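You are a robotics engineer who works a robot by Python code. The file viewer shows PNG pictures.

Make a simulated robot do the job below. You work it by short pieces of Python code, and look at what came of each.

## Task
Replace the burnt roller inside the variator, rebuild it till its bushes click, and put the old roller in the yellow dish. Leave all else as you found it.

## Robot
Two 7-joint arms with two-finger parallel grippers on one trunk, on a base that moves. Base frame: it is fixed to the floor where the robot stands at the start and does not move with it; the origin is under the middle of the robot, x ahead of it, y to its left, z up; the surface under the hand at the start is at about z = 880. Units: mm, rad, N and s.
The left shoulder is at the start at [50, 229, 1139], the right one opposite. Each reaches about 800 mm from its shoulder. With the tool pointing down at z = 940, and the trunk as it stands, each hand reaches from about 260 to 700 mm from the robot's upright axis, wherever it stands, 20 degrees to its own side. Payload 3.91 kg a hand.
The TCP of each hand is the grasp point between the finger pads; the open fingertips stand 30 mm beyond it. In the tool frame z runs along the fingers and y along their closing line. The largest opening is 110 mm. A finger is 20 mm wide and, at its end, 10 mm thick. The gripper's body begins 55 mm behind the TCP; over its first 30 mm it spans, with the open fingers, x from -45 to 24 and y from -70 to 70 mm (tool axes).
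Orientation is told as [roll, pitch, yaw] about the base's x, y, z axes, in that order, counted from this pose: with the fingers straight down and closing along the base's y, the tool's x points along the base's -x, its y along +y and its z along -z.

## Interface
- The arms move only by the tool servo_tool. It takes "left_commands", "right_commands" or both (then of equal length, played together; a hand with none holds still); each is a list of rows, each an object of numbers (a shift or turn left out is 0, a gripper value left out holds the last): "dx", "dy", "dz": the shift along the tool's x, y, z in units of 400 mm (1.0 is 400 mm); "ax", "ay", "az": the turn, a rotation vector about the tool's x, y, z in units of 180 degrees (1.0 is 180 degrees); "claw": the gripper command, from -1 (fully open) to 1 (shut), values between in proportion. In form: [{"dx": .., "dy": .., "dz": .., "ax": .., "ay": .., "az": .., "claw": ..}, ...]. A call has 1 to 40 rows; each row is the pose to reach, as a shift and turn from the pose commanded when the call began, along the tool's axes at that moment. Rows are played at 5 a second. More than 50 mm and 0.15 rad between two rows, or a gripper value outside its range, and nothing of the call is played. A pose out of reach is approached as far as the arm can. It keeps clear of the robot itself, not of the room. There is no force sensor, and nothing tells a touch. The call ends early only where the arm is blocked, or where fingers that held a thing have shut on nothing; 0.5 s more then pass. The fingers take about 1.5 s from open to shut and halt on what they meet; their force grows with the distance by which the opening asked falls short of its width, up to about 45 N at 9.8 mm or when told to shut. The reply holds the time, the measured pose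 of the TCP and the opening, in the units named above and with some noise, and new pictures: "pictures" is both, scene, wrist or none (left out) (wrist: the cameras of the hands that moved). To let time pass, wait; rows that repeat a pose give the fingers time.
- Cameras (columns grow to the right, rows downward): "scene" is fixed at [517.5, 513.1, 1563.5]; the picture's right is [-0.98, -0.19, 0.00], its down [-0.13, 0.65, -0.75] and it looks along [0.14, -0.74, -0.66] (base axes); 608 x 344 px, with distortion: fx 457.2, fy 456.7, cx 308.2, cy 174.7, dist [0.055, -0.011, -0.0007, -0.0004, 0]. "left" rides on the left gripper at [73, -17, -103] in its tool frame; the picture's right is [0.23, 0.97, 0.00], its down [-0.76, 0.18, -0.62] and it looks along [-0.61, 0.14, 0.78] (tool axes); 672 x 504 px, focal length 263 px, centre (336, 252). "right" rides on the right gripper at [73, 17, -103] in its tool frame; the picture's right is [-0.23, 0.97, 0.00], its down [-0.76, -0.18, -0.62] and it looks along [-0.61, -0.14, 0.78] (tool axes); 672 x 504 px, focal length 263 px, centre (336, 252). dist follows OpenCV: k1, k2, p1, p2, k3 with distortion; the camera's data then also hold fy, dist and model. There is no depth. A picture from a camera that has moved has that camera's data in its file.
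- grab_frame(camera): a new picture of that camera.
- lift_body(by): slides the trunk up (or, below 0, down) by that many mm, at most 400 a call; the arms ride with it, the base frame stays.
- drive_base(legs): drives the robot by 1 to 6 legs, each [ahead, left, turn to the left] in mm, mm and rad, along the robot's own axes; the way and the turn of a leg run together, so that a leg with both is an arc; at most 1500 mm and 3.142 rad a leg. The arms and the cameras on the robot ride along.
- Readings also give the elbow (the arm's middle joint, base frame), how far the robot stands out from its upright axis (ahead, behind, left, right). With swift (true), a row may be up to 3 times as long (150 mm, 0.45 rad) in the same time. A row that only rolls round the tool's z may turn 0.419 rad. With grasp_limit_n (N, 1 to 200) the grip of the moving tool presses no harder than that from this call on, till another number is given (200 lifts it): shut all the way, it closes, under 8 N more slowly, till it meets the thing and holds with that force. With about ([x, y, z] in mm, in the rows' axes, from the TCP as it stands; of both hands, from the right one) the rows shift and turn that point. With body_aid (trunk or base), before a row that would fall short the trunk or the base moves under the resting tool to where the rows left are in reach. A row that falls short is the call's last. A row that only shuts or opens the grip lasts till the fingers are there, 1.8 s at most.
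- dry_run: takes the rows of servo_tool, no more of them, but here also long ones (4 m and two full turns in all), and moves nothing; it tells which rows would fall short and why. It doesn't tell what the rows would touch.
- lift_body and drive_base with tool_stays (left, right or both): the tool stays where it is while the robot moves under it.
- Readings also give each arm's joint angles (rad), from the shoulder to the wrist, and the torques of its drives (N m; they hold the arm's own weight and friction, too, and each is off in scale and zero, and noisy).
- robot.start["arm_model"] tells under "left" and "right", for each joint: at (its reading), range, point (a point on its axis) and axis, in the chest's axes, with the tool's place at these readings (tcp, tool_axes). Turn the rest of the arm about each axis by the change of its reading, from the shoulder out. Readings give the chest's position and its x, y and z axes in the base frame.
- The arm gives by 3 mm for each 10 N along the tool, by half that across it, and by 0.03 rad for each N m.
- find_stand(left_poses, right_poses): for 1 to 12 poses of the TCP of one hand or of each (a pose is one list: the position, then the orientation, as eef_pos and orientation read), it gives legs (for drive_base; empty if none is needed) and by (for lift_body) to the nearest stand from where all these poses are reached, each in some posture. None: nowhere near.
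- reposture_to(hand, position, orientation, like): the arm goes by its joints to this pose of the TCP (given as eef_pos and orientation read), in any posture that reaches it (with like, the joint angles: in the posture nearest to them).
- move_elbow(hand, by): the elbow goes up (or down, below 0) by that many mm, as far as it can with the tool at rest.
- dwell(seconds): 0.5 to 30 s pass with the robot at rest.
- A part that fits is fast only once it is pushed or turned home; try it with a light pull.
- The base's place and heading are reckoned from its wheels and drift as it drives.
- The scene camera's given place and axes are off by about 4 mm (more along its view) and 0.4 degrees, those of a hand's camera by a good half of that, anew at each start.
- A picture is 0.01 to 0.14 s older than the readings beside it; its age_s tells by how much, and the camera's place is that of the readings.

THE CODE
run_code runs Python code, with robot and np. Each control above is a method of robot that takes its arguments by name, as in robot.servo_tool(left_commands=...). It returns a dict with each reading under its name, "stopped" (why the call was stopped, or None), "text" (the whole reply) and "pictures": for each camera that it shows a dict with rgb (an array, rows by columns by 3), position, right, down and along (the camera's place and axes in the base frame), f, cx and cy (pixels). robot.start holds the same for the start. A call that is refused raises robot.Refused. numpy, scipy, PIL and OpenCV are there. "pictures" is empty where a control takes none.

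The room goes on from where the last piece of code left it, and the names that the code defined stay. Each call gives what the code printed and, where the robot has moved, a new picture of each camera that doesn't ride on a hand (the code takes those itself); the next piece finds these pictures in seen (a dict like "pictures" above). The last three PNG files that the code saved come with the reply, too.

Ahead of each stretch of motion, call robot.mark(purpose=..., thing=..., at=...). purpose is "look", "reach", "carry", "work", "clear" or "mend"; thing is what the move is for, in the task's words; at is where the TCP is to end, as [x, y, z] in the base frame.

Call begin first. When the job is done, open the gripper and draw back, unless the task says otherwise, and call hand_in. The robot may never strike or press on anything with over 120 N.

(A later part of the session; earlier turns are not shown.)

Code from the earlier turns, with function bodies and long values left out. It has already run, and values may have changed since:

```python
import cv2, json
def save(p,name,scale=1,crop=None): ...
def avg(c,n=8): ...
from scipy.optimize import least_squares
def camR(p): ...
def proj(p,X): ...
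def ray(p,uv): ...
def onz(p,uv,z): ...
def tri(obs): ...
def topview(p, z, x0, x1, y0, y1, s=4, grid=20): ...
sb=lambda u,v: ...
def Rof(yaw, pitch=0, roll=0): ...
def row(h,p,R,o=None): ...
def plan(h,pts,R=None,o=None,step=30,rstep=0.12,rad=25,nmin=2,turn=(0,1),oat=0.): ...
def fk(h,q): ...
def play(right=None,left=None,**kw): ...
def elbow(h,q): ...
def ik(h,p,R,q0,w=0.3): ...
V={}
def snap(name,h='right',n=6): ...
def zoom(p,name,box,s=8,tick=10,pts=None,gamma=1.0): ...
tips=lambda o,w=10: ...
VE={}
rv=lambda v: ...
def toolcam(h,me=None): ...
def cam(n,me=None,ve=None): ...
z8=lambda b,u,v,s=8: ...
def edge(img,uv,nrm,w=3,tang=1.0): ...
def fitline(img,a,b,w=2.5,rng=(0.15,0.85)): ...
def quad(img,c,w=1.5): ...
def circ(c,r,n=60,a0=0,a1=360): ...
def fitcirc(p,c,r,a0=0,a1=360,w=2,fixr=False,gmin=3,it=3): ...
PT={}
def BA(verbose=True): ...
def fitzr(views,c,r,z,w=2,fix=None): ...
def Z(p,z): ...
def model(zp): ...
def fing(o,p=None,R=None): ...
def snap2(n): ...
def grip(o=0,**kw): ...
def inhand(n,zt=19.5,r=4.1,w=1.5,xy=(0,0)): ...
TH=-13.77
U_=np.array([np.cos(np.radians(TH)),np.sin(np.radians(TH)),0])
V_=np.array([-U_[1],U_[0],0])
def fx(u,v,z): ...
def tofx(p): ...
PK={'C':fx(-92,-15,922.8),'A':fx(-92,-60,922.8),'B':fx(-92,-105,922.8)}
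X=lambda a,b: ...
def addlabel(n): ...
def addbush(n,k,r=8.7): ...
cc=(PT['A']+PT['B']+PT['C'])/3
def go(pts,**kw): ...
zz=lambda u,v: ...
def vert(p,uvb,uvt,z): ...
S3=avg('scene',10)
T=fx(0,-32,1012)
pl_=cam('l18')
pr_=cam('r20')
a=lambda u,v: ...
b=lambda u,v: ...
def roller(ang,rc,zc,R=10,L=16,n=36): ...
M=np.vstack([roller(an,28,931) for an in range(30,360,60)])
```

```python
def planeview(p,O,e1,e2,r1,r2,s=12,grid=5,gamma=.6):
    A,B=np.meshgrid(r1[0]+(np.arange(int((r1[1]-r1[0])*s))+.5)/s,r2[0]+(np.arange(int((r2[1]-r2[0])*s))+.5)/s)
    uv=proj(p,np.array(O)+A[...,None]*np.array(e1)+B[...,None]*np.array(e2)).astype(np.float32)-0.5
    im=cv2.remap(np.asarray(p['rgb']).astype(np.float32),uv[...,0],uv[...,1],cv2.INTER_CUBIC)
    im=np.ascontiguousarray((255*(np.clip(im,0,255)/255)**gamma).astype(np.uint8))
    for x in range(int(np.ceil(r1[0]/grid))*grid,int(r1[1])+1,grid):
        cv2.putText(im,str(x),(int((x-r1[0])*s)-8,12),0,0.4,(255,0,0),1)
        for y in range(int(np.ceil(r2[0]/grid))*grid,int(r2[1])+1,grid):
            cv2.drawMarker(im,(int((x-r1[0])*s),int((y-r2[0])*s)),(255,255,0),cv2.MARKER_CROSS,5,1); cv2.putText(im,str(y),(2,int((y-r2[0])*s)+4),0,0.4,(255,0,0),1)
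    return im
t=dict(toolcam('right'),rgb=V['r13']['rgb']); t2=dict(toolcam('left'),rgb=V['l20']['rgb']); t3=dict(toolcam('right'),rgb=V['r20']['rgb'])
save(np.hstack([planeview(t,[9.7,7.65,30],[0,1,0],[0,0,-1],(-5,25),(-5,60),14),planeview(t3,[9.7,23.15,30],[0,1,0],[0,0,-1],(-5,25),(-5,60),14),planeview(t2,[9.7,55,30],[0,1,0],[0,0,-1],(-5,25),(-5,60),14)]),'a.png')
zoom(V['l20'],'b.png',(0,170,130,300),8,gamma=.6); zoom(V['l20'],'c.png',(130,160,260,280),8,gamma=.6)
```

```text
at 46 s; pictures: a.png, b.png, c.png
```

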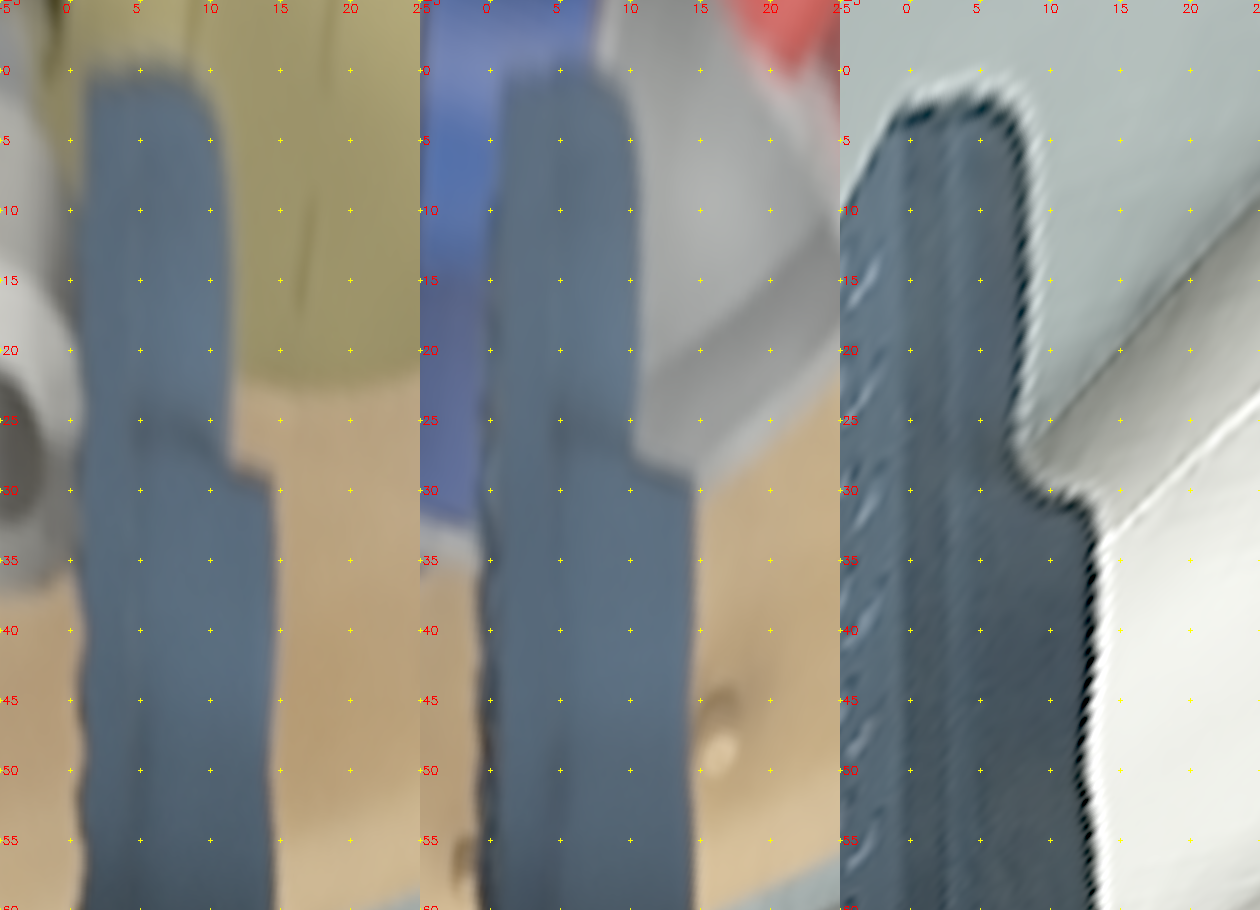

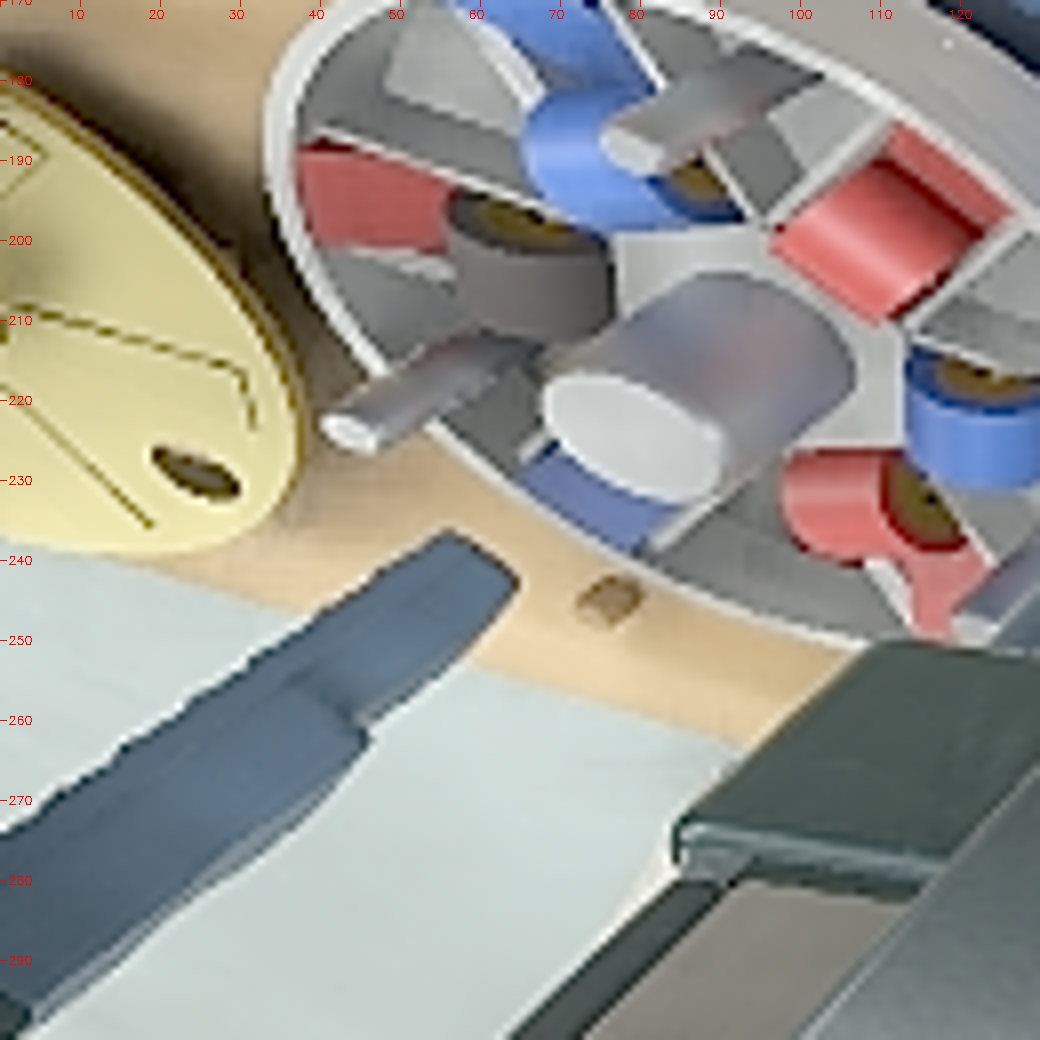

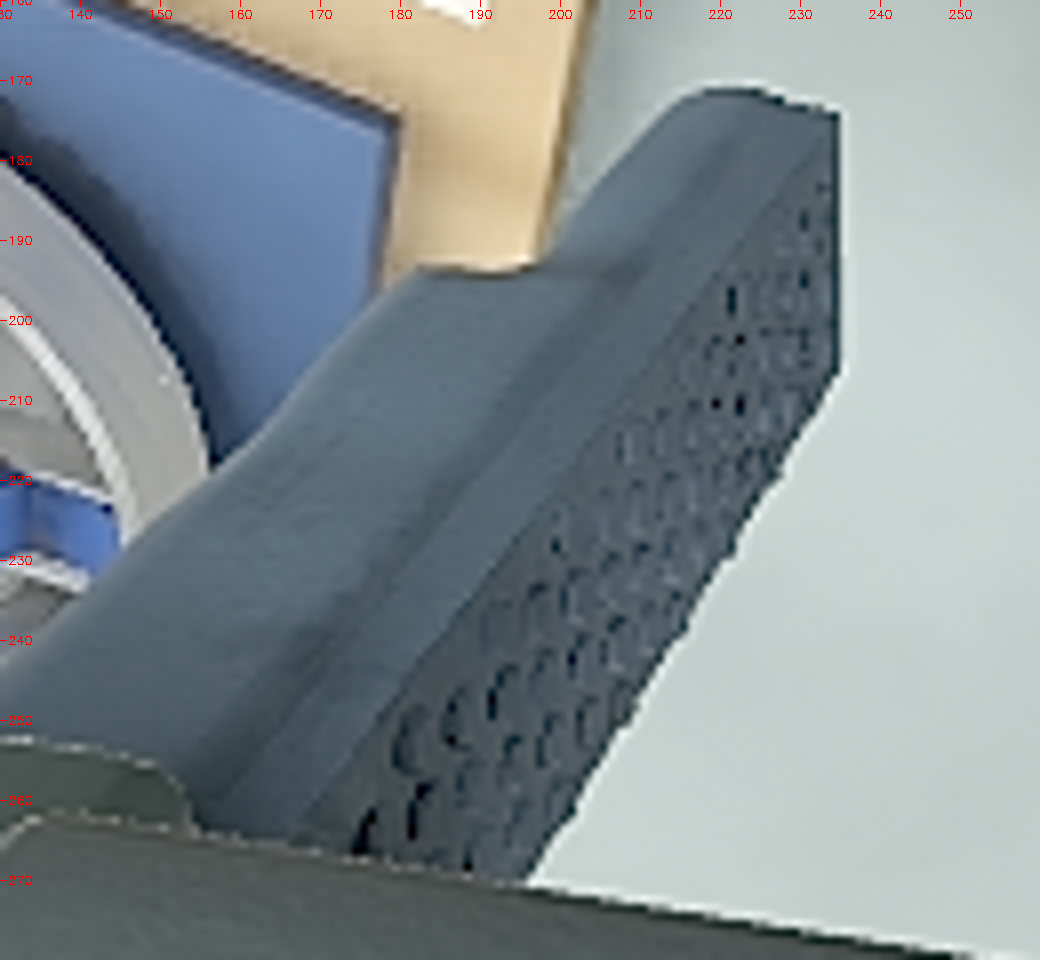

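```python
def cyl(c,ax,R,L,n=48):
    ax=np.asarray(ax,float); ax=ax/np.linalg.norm(ax); e1=np.cross(ax,[0,0,1.]); e1/=np.linalg.norm(e1); e2=np.cross(ax,e1); t=np.linspace(0,2*np.pi,n,endpoint=False)
    return np.vstack([np.asarray(c)+s*L/2*ax+R*(np.outer(np.cos(t),e1)+np.outer(np.sin(t),e2)) for s in(-1,1)])
from scipy.spatial import ConvexHull
def hulld(P,Q):
    eq=ConvexHull(P).equations; return (Q@eq[:,:2].T+eq[:,2]).max(1)
def redness(img):
    img=np.asarray(img,float); return ((img[...,0]-img[...,1])/(img[...,0]+img[...,1]+10)*300)[...,None].repeat(3,2)
def sil(img,P,w=3,n=70):
    H=P[ConvexHull(P).vertices]; H=np.vstack([H,H[:1]]); s=np.r_[0,np.cumsum(np.linalg.norm(np.diff(H,axis=0),axis=1))]; out=[]
    at=lambda t:np.array([np.interp(t%s[-1],s,H[:,k]) for k in(0,1)])
    for t in np.linspace(0,s[-1],n,endpoint=False):
        d=at(t+.5)-at(t-.5); nn=np.array([d[1],-d[0]])/np.linalg.norm(d); e,g=edge(img,at(t),nn,w,.5)
        if e is not None and g>4: out.append(at(t)+e*nn)
    return np.array(out)
X0,e=tri([(cam('r1'),(123.5,175)),(cam('r14'),(154,287.5)),(cam('r13'),(87,204.5))]); print(tofx(X0),e)
vs=['r1','r2','r3','r5','r10','r11','r13','r14','r17','r20']; x=np.r_[X0,0,10,15.2]
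mk=lambda x:cyl(x[:3],U_+np.radians(x[3])*V_,x[4],x[5])
RI={n:redness(V[n]['rgb']) for n in vs}
for it in range(3):
    E={n:sil(RI[n],proj(cam(n),mk(x))) for n in vs}
    s=least_squares(lambda y:np.r_[np.concatenate([hulld(proj(cam(n),mk(y))+y[6+2*i:8+2*i],E[n]) for i,n in enumerate(vs)]),y[6:]*0.5],np.r_[x,np.zeros(2*len(vs))],loss='soft_l1',f_scale=0.4); x=s.x[:6]
    print(x,tofx(x[:3]),np.median(np.abs(s.fun)))
print(s.x[6:]); NR=x.copy()
M=np.vstack([roller(an,28.5,931.5,x[4],x[5]) for an in range(30,360,60)]+[circ(Z(PT[k],952),3.7,20) for k in 'ABC'])
zoom(V['r20'],'b.png',(295,70,405,230),8,gamma=.7,pts=proj(cam('r20'),M)); zoom(V['r14'],'c.png',(120,255,200,315),14,gamma=.7,pts=proj(cam('r14'),mk(x)))
zoom(V['r11'],'a.png',(300,5,350,60),16,gamma=.6,pts=proj(cam('r11'),np.vstack([circ(Z(PT['C'],z),3.7,30) for z in (952,)])))
```

```text
[ -65.93 -237.8   903.45] [array([ 0.2, -0.2]), array([-0.1,  0.1]), array([-0. ,  0.2])]
[ 439.66 -381.13  903.51    0.08    9.49   13.94] [ -65.79 -237.02  903.51] 0.18541599505761042
[ 439.58 -381.25  903.21    0.84    9.49   13.84] [ -65.84 -237.16  903.21] 0.1698263241964355
[ 439.58 -381.24  903.21    0.84    9.49   13.83] [ -65.84 -237.16  903.21] 0.1691347448327276
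[-0.47  0.77  0.44  0.75  0.29  0.89  0.57  0.72  0.41 -1.5   0.25  0.59 -0.15  0.5  -0.37 -0.06 -1.32 -0.02  0.62  1.43]
at 46 s; pictures: b.png, c.png, a.png
```

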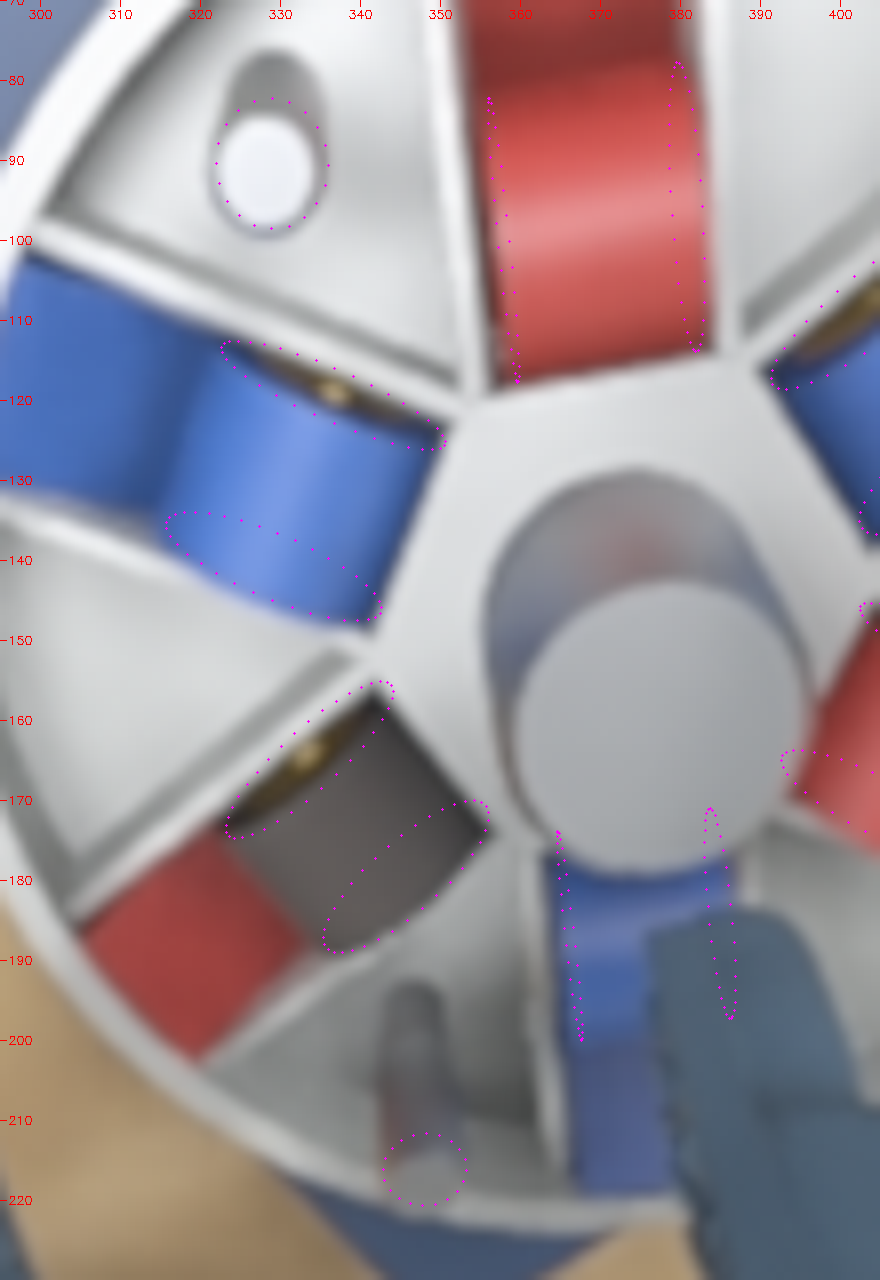

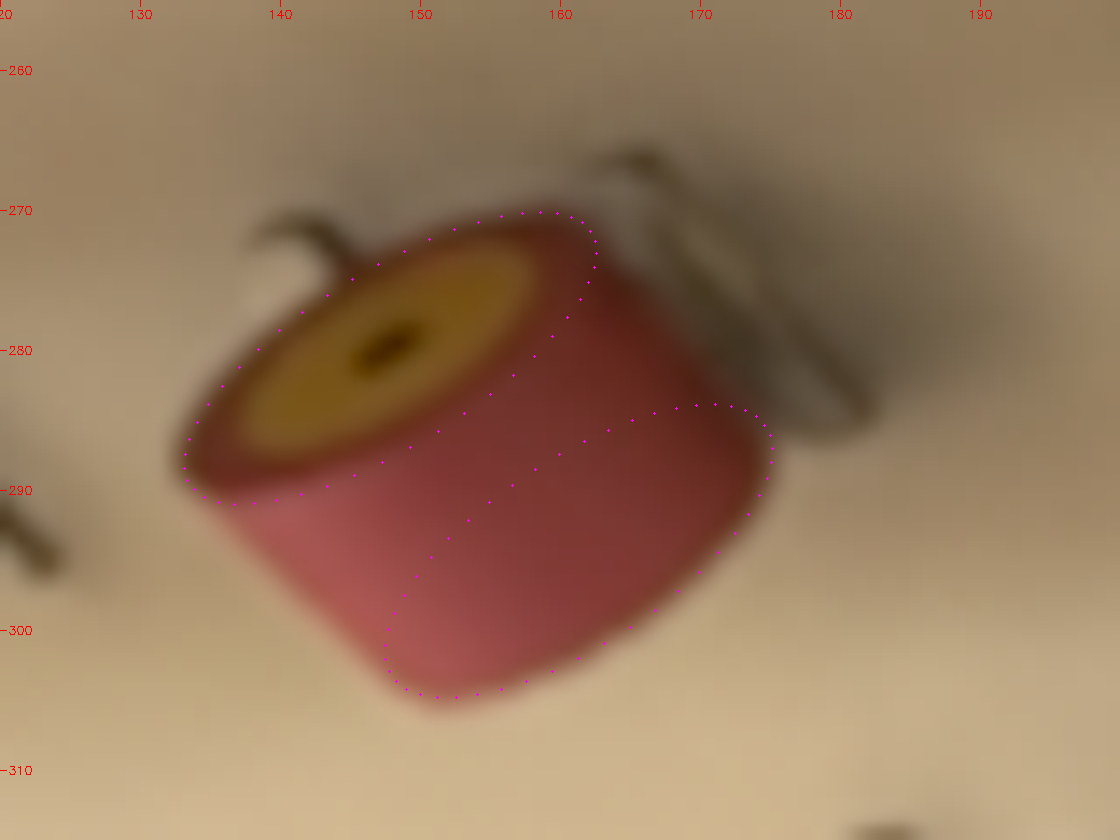

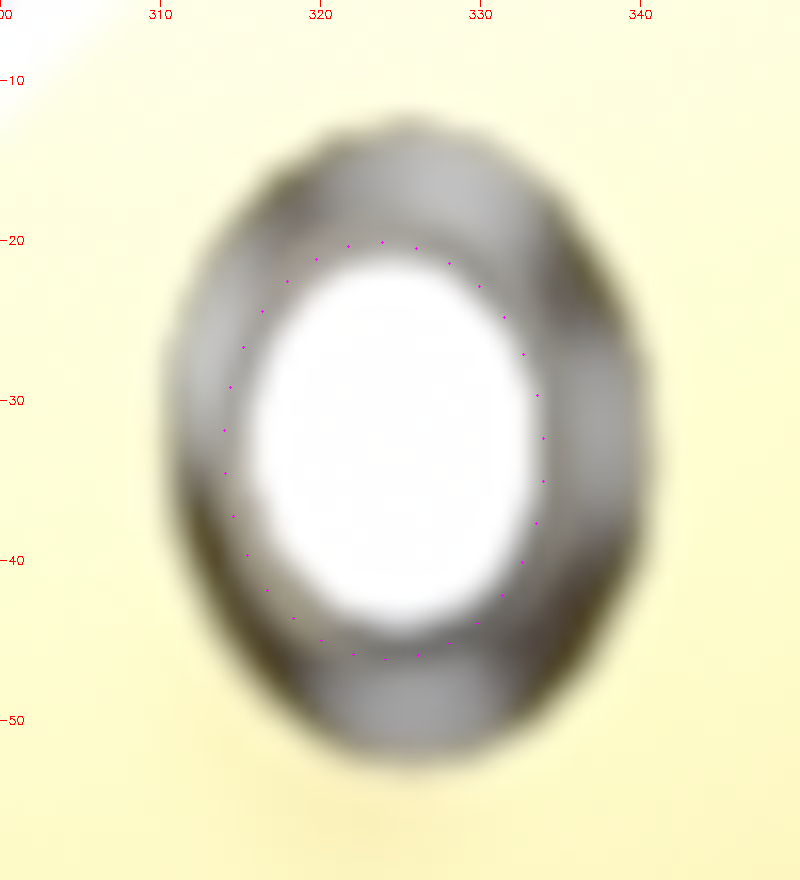

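```python
YR=TH-90
T=fx(-1.6,-32,986.5)
robot.mark(purpose='reach',thing='burnt roller',at=T.tolist())
r=go([T],R=Rof(YR),o=19,step=10,rstep=0.14,turn=(0,0.8))
snap('r21',n=12); snap('l21','left',6); VE['l21']=VE['l1']
RM=np.vstack([roller(an,28.5,931.5,10,15) for an in range(30,360,60)]+[circ(Z(PT[k],952.3),3.95,20) for k in 'ABC']+[circ(Z(cc,959.9),10.7,40)])
save(V['r21'],'a.png',2); zoom(V['r21'],'b.png',(270,110,410,250),9,gamma=.6,pts=proj(cam('r21'),RM)); zoom(V['l21'],'c.png',(0,150,150,270),8,gamma=.6,pts=proj(cam('l21'),np.vstack([RM,fing(19)])))
```

```text
right cmd [ 550.8  -197.27  986.5 ] meas-cmd [-0.1  -0.43  0.8 ] fk-cmd [-0.31  0.21  0.68] ori [   0.     -0.06 -103.88] open 19.7
   q [2.002, 0.497, -2.175, 1.339, -1.101, 1.312, -0.667] tau [14.94, -0.94, 5.1, -2.25, -0.02, -0.12, -0.03]
   t 48.8 stopped None chest [-0.9, -0.3, 1138.9] [-359.0, 144.0]
at 49 s; pictures: scene, a.png, b.png, c.png
```

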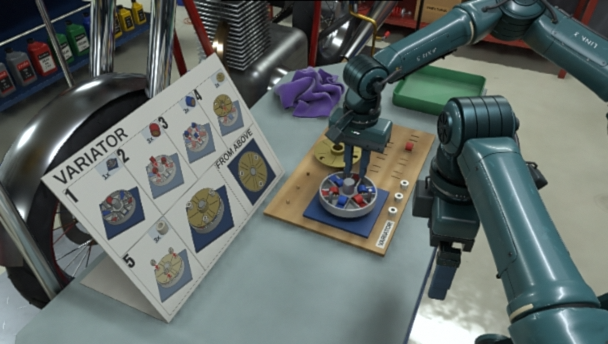

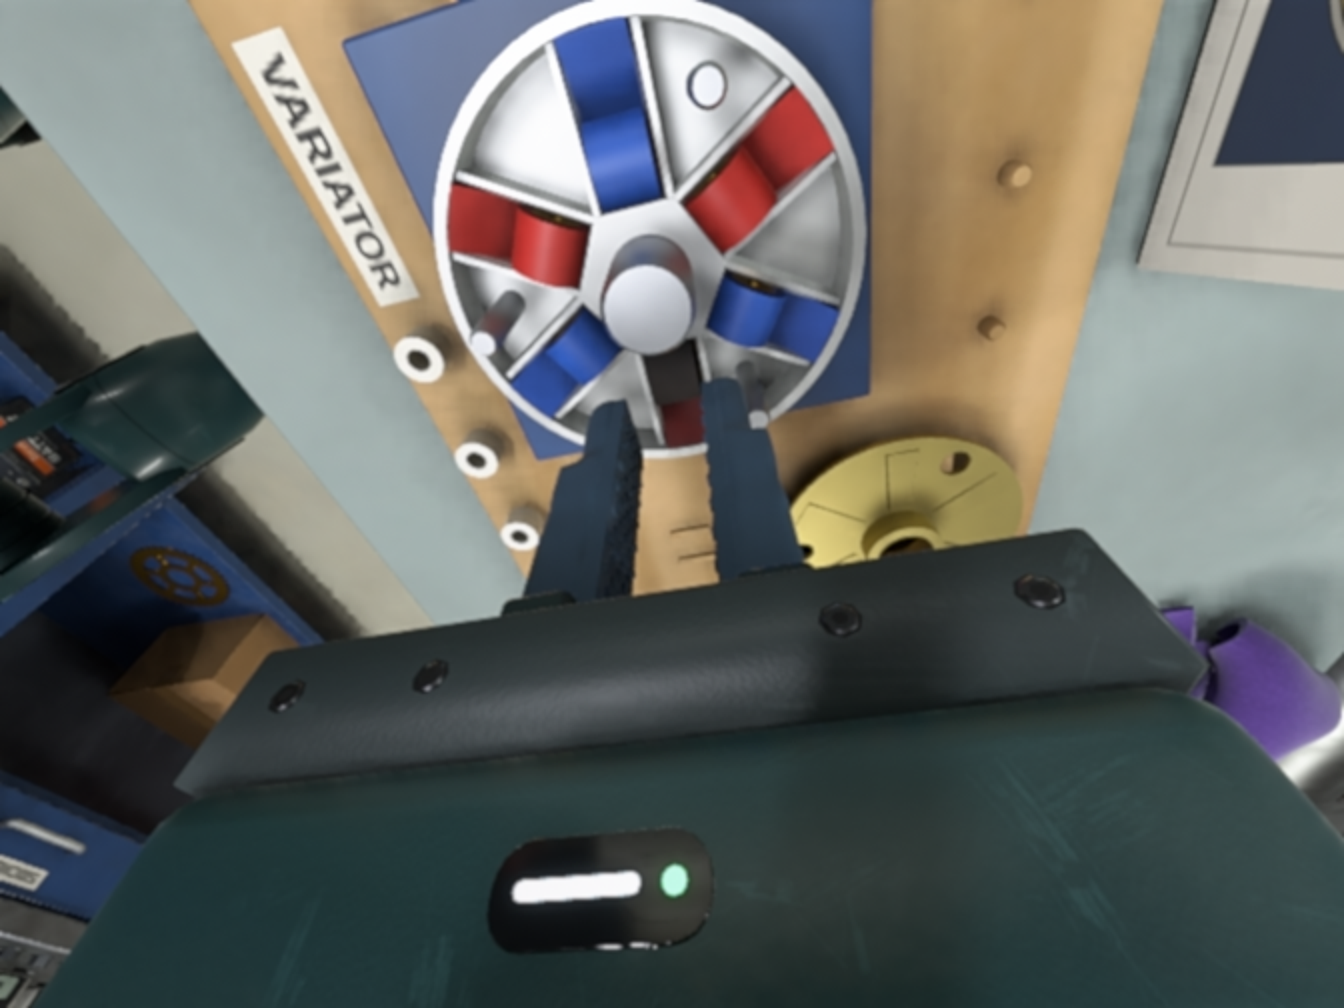

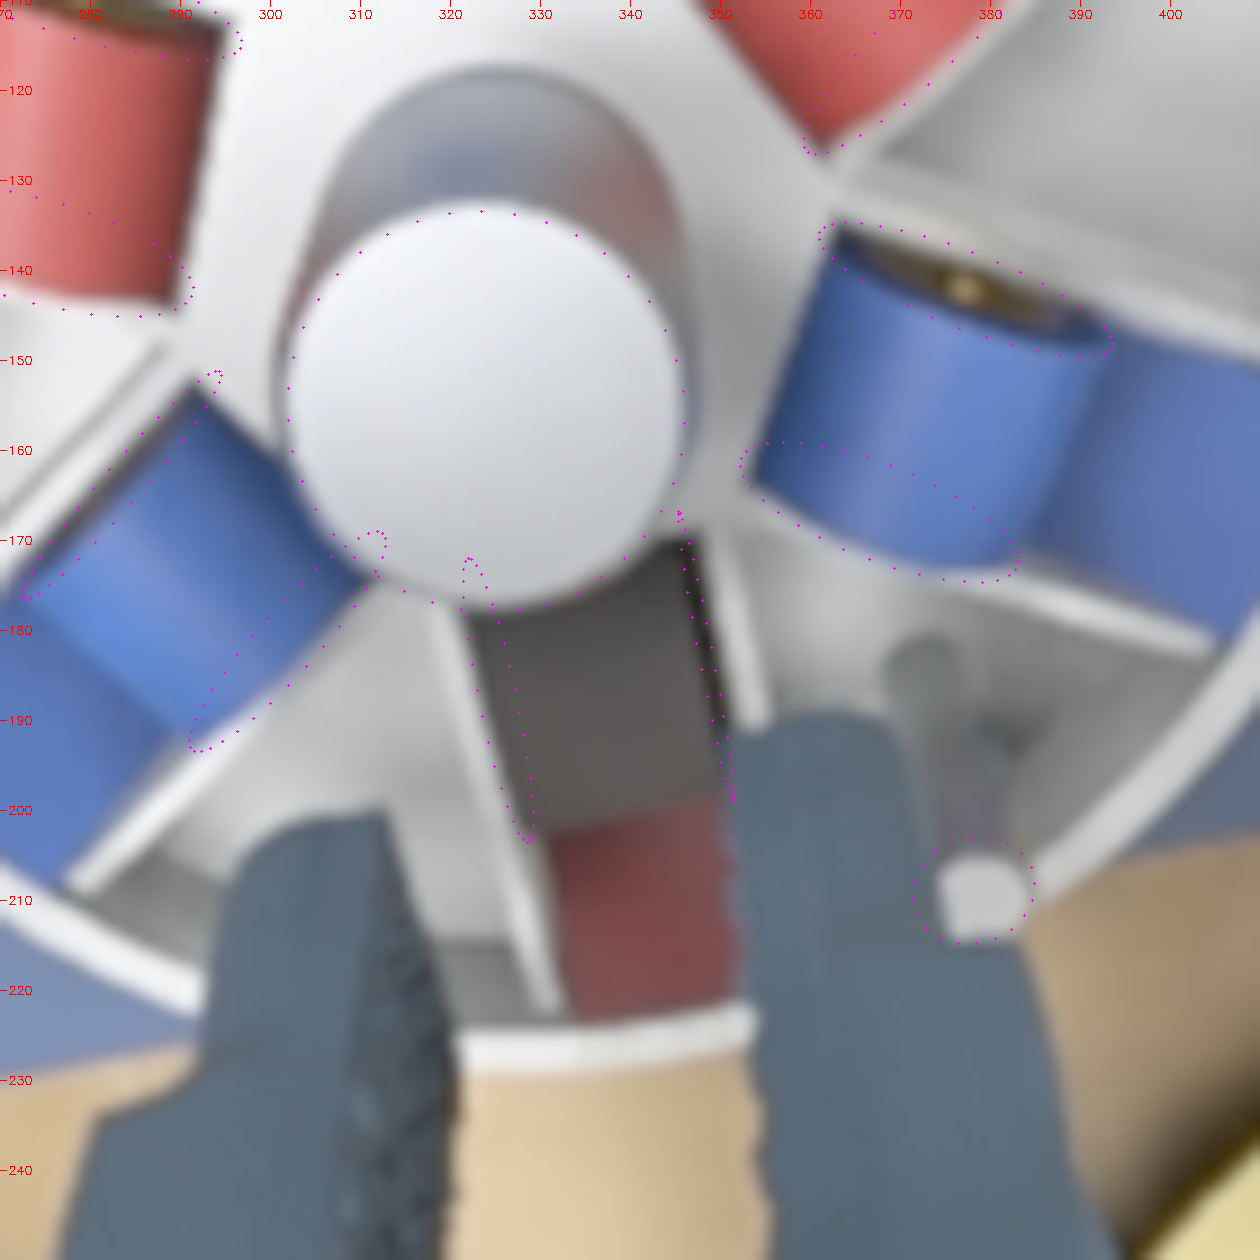

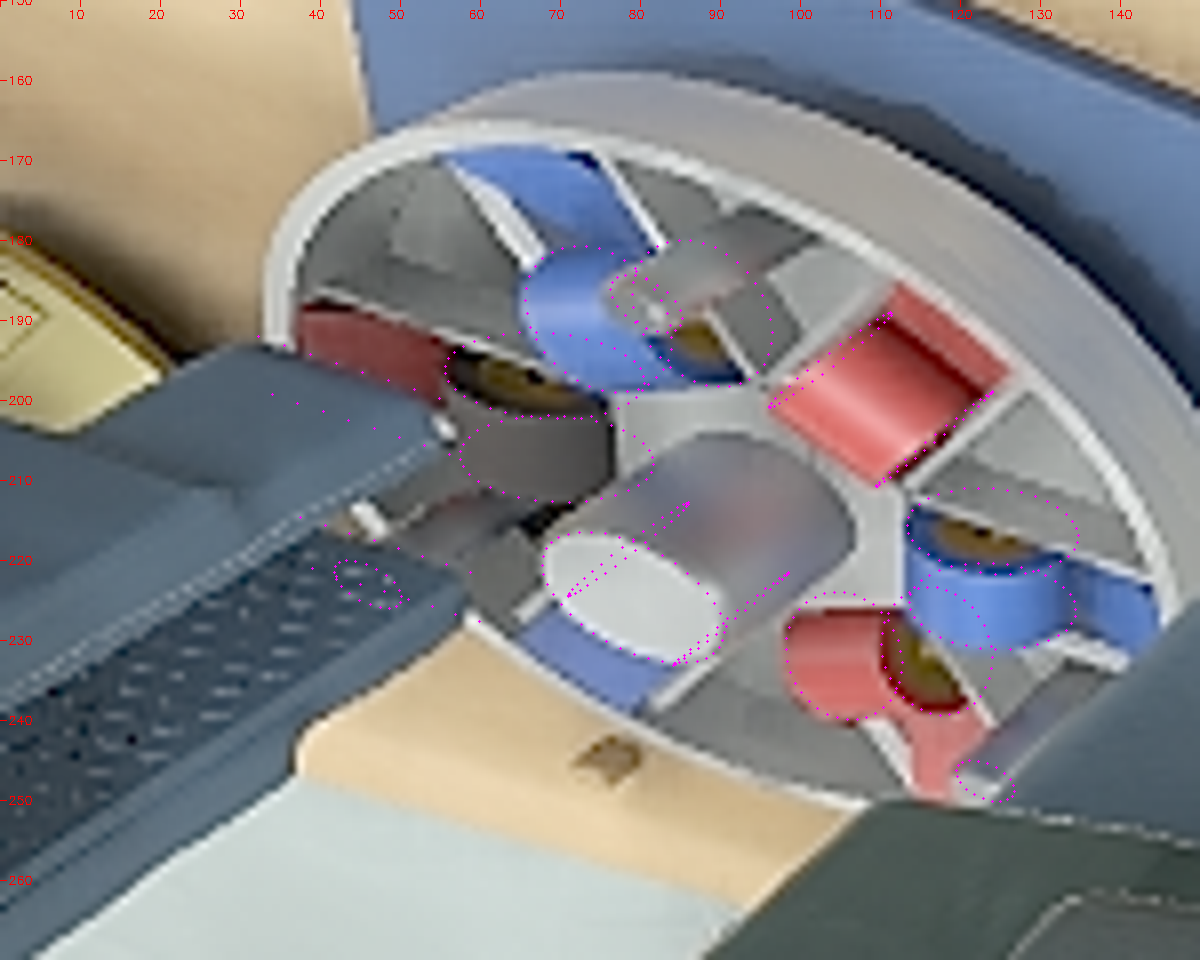

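```python
T=fx(-1.7,-32,975.5)
robot.mark(purpose='reach',thing='burnt roller',at=fx(-1.6,-32,964).tolist())
r=go([T],step=4)
snap('r22',n=10); snap('l22','left',6); VE['l22']=VE['l1']
zoom(V['r22'],'b.png',(270,120,410,260),9,gamma=.6,pts=proj(cam('r22'),RM)); zoom(V['l22'],'c.png',(0,150,150,270),8,gamma=.6,pts=proj(cam('l22'),np.vstack([RM,fing(19)])))
```

```text
right cmd [ 550.71 -197.25  975.5 ] meas-cmd [-0.21 -0.75  0.3 ] fk-cmd [ 0.3  -0.5   0.99] ori [   0.     -0.06 -103.88] open 19.7
   q [1.983, 0.499, -2.178, 1.342, -1.114, 1.292, -0.661] tau [15.25, -1.46, 5.37, -2.56, -0.02, -0.11, -0.07]
   t 49.9 stopped None chest [-0.9, -0.3, 1138.9] [-359.0, 144.0]
at 50 s; pictures: scene, b.png, c.png
```

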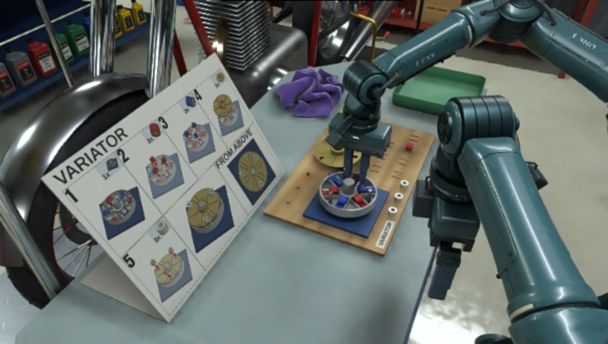

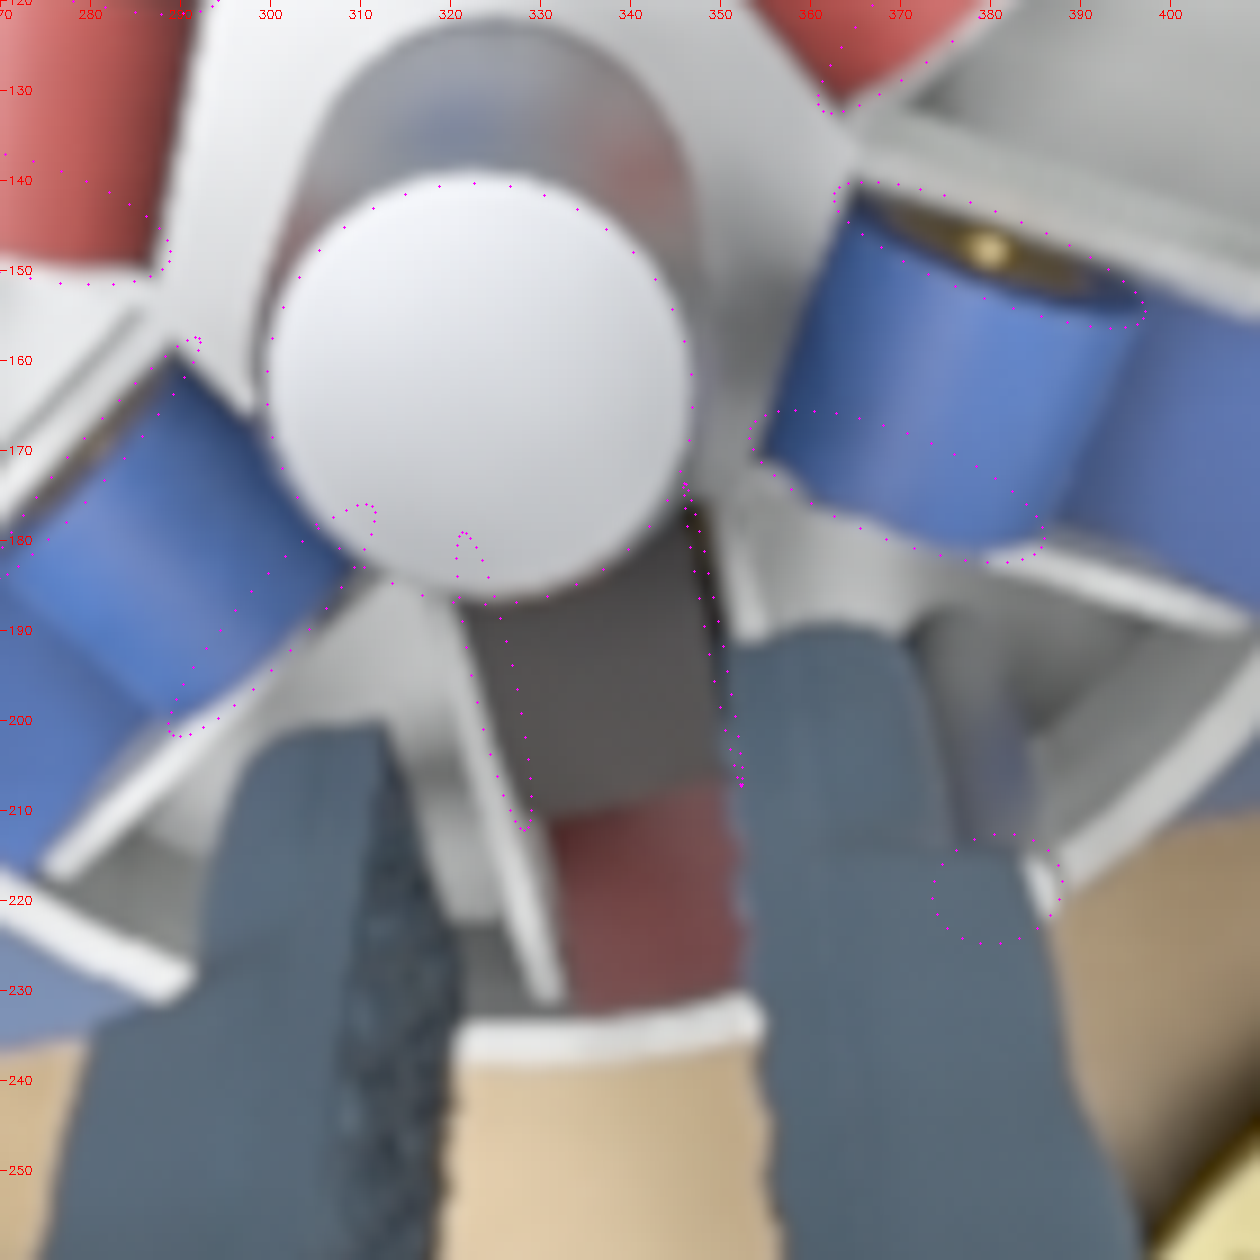

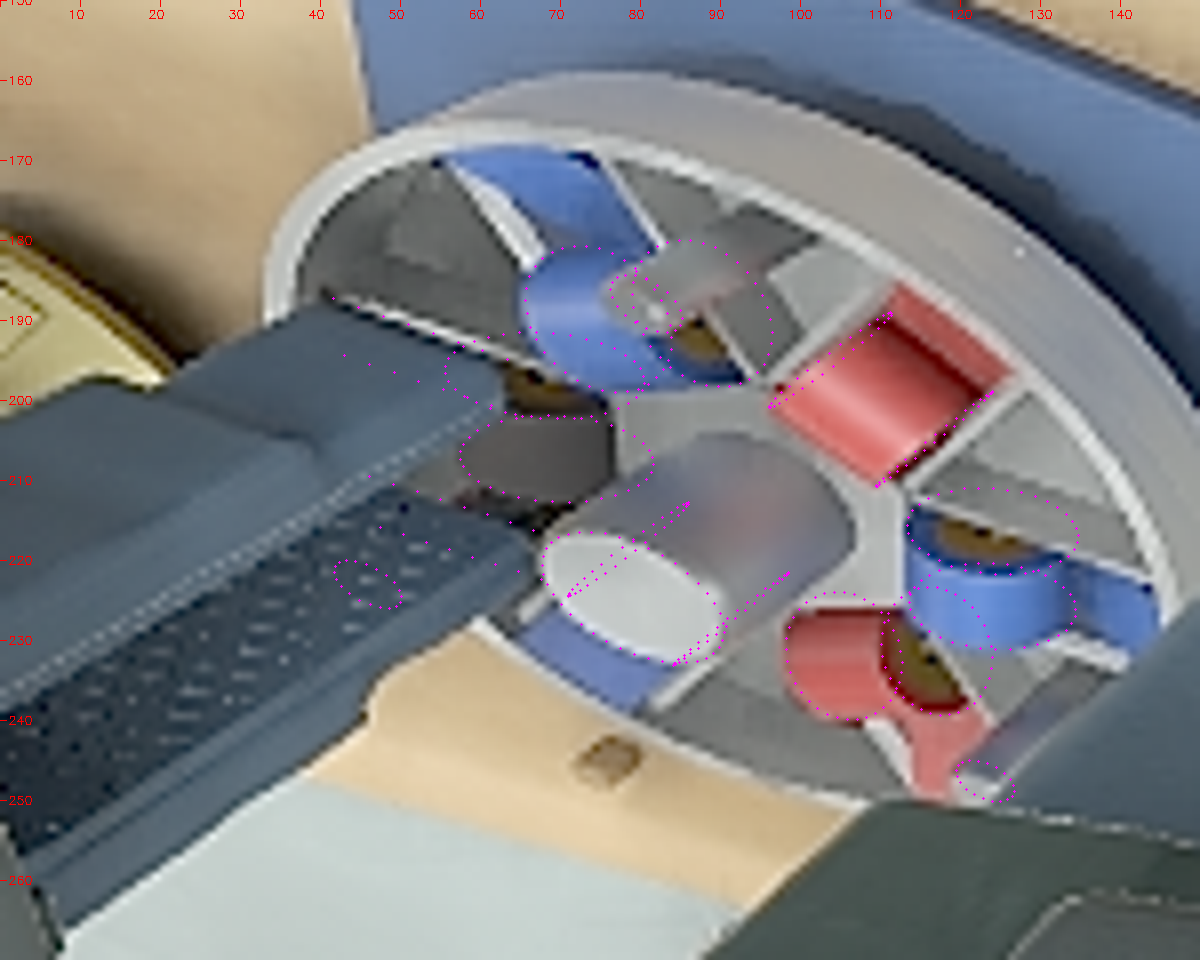

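```python
T=fx(-1.4,-32,963.8)
r=go([fx(-1.4,-32,973),T],step=4,rad=1)
snap('r23',n=10); snap('l23','left',6); VE['l23']=VE['l1']
zoom(V['r23'],'b.png',(270,120,410,260),9,gamma=.6,pts=proj(cam('r23'),RM)); zoom(V['l23'],'c.png',(0,150,150,270),8,gamma=.6,pts=proj(cam('l23'),np.vstack([RM,fing(19)])))
```

```text
right cmd [ 551.   -197.32  963.8 ] meas-cmd [ 0.2  -0.38  0.6 ] fk-cmd [-0.33 -0.46  0.82] ori [   0.     -0.17 -103.76] open 19.7
   q [1.963, 0.499, -2.183, 1.346, -1.126, 1.271, -0.658] tau [15.28, -0.88, 5.16, -2.22, 0.01, -0.16, -0.01]
   t 51.0 stopped None chest [-0.9, -0.3, 1138.9] [-359.0, 144.0]
at 51 s; pictures: scene, b.png, c.png
```

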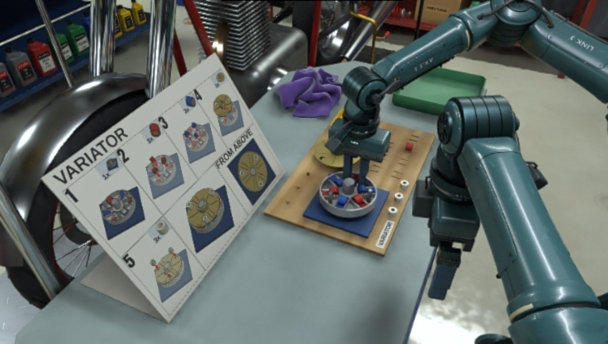

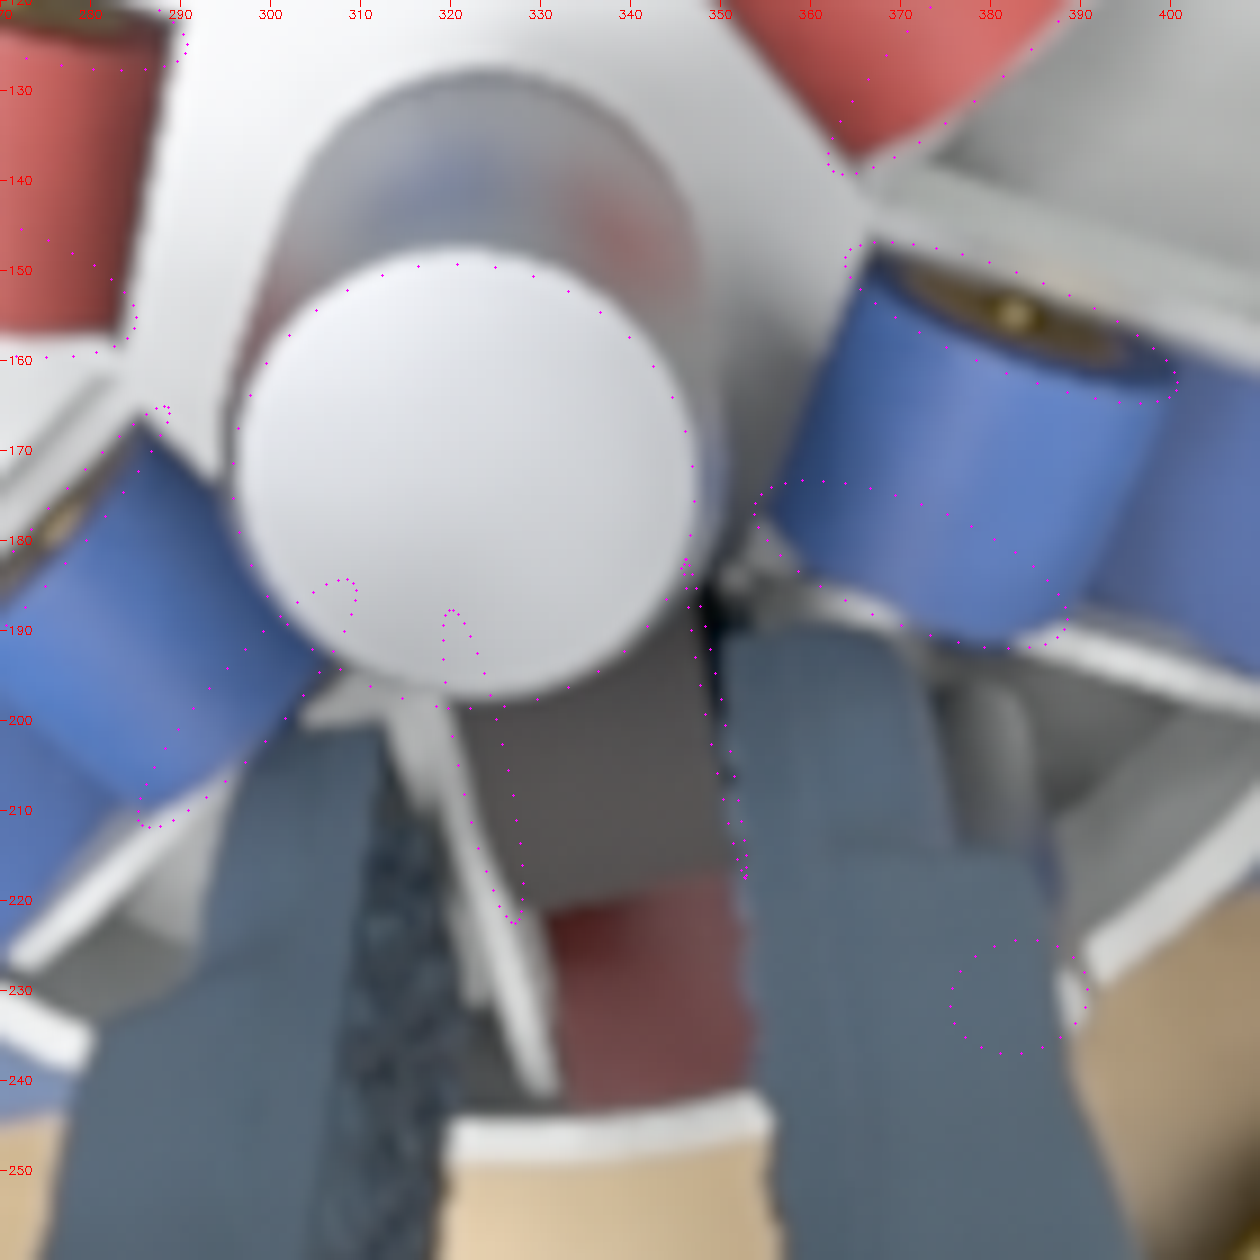

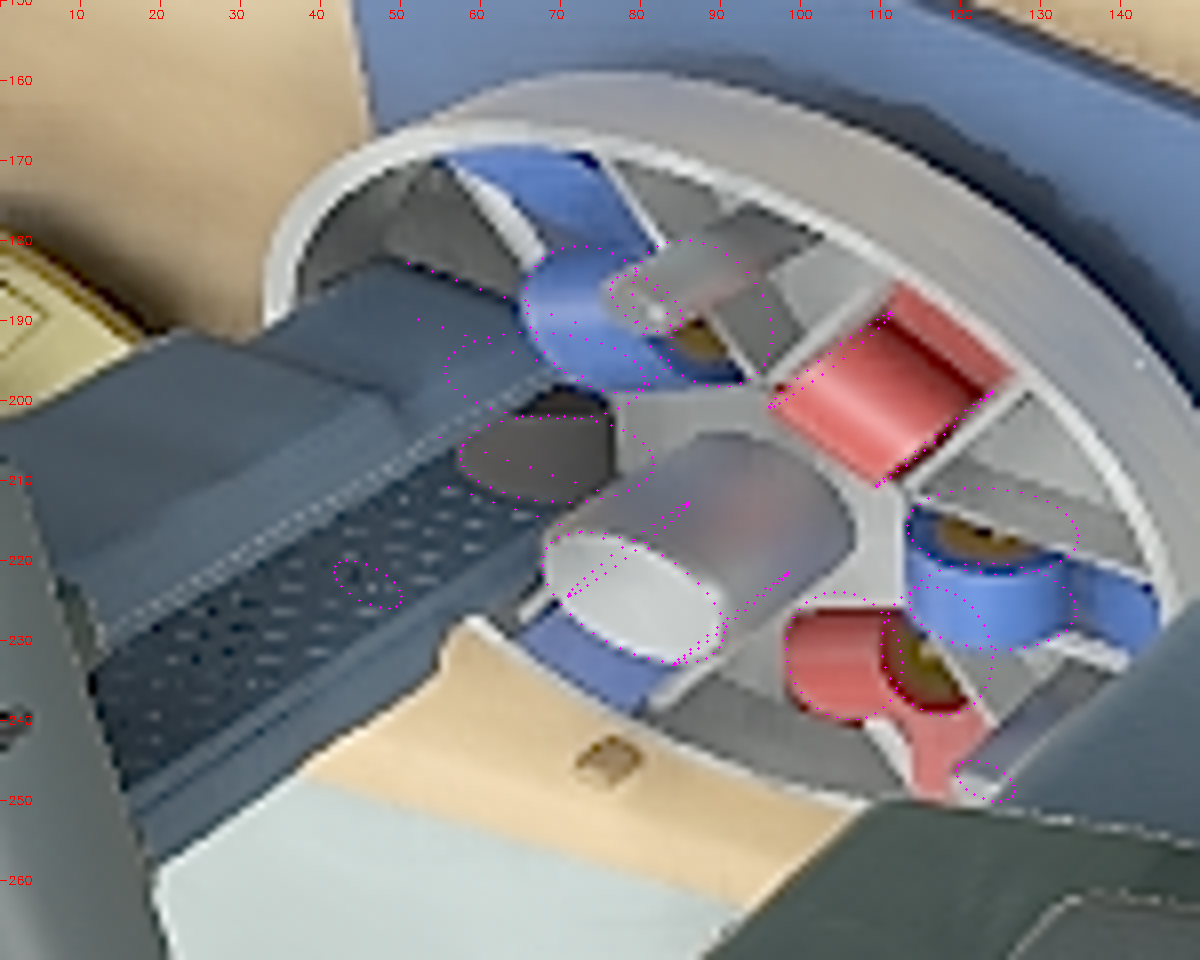

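```python
r=play(right=[(fx(-0.7,-32,963.8),Rof(YR),0)],grasp_limit_n=16)
snap('r24',n=8)
assert r['right_opening']>12
robot.mark(purpose='carry',thing='burnt roller',at=fx(-0.4,-32,1018).tolist())
r=go([fx(-0.4,-32,968),fx(-0.4,-32,1018)],step=9,rad=2)
snap2('25')
zoom(V['r24'],'a.png',(270,120,410,260),8,gamma=.6,pts=proj(cam('r24'),RM)); zoom(V['r25'],'b.png',(270,100,410,240),9,gamma=.6,pts=proj(cam('r25'),RM)); zoom(V['l25'],'c.png',(0,150,150,270),8,gamma=.6)
```

```text
right cmd [ 551.68 -197.49  963.8 ] meas-cmd [ 0.22 -0.31  0.5 ] fk-cmd [ 0.25 -0.23  0.45] ori [   0.     -0.17 -103.76] open 14.4
   q [1.96, 0.496, -2.182, 1.339, -1.126, 1.272, -0.66] tau [15.44, -1.06, 5.27, -2.5, 0.08, 0.02, -0.1]
   t 52.1 stopped None chest [-0.9, -0.3, 1138.9] [-359.0, 144.0]
right cmd [ 551.97 -197.56 1018.  ] meas-cmd [-0.27 -0.54  0.5 ] fk-cmd [ 0.23 -0.39  1.32] ori [   0.     -0.17 -103.76] open 14.4
   q [2.039, 0.499, -2.138, 1.312, -1.087, 1.384, -0.679] tau [15.89, -1.57, 5.4, -2.79, 0.08, 0.02, -0.04]
   t 54.4 stopped None chest [-0.9, -0.3, 1138.9] [-359.0, 144.0]
at 54 s; pictures: scene, a.png, b.png, c.png
```

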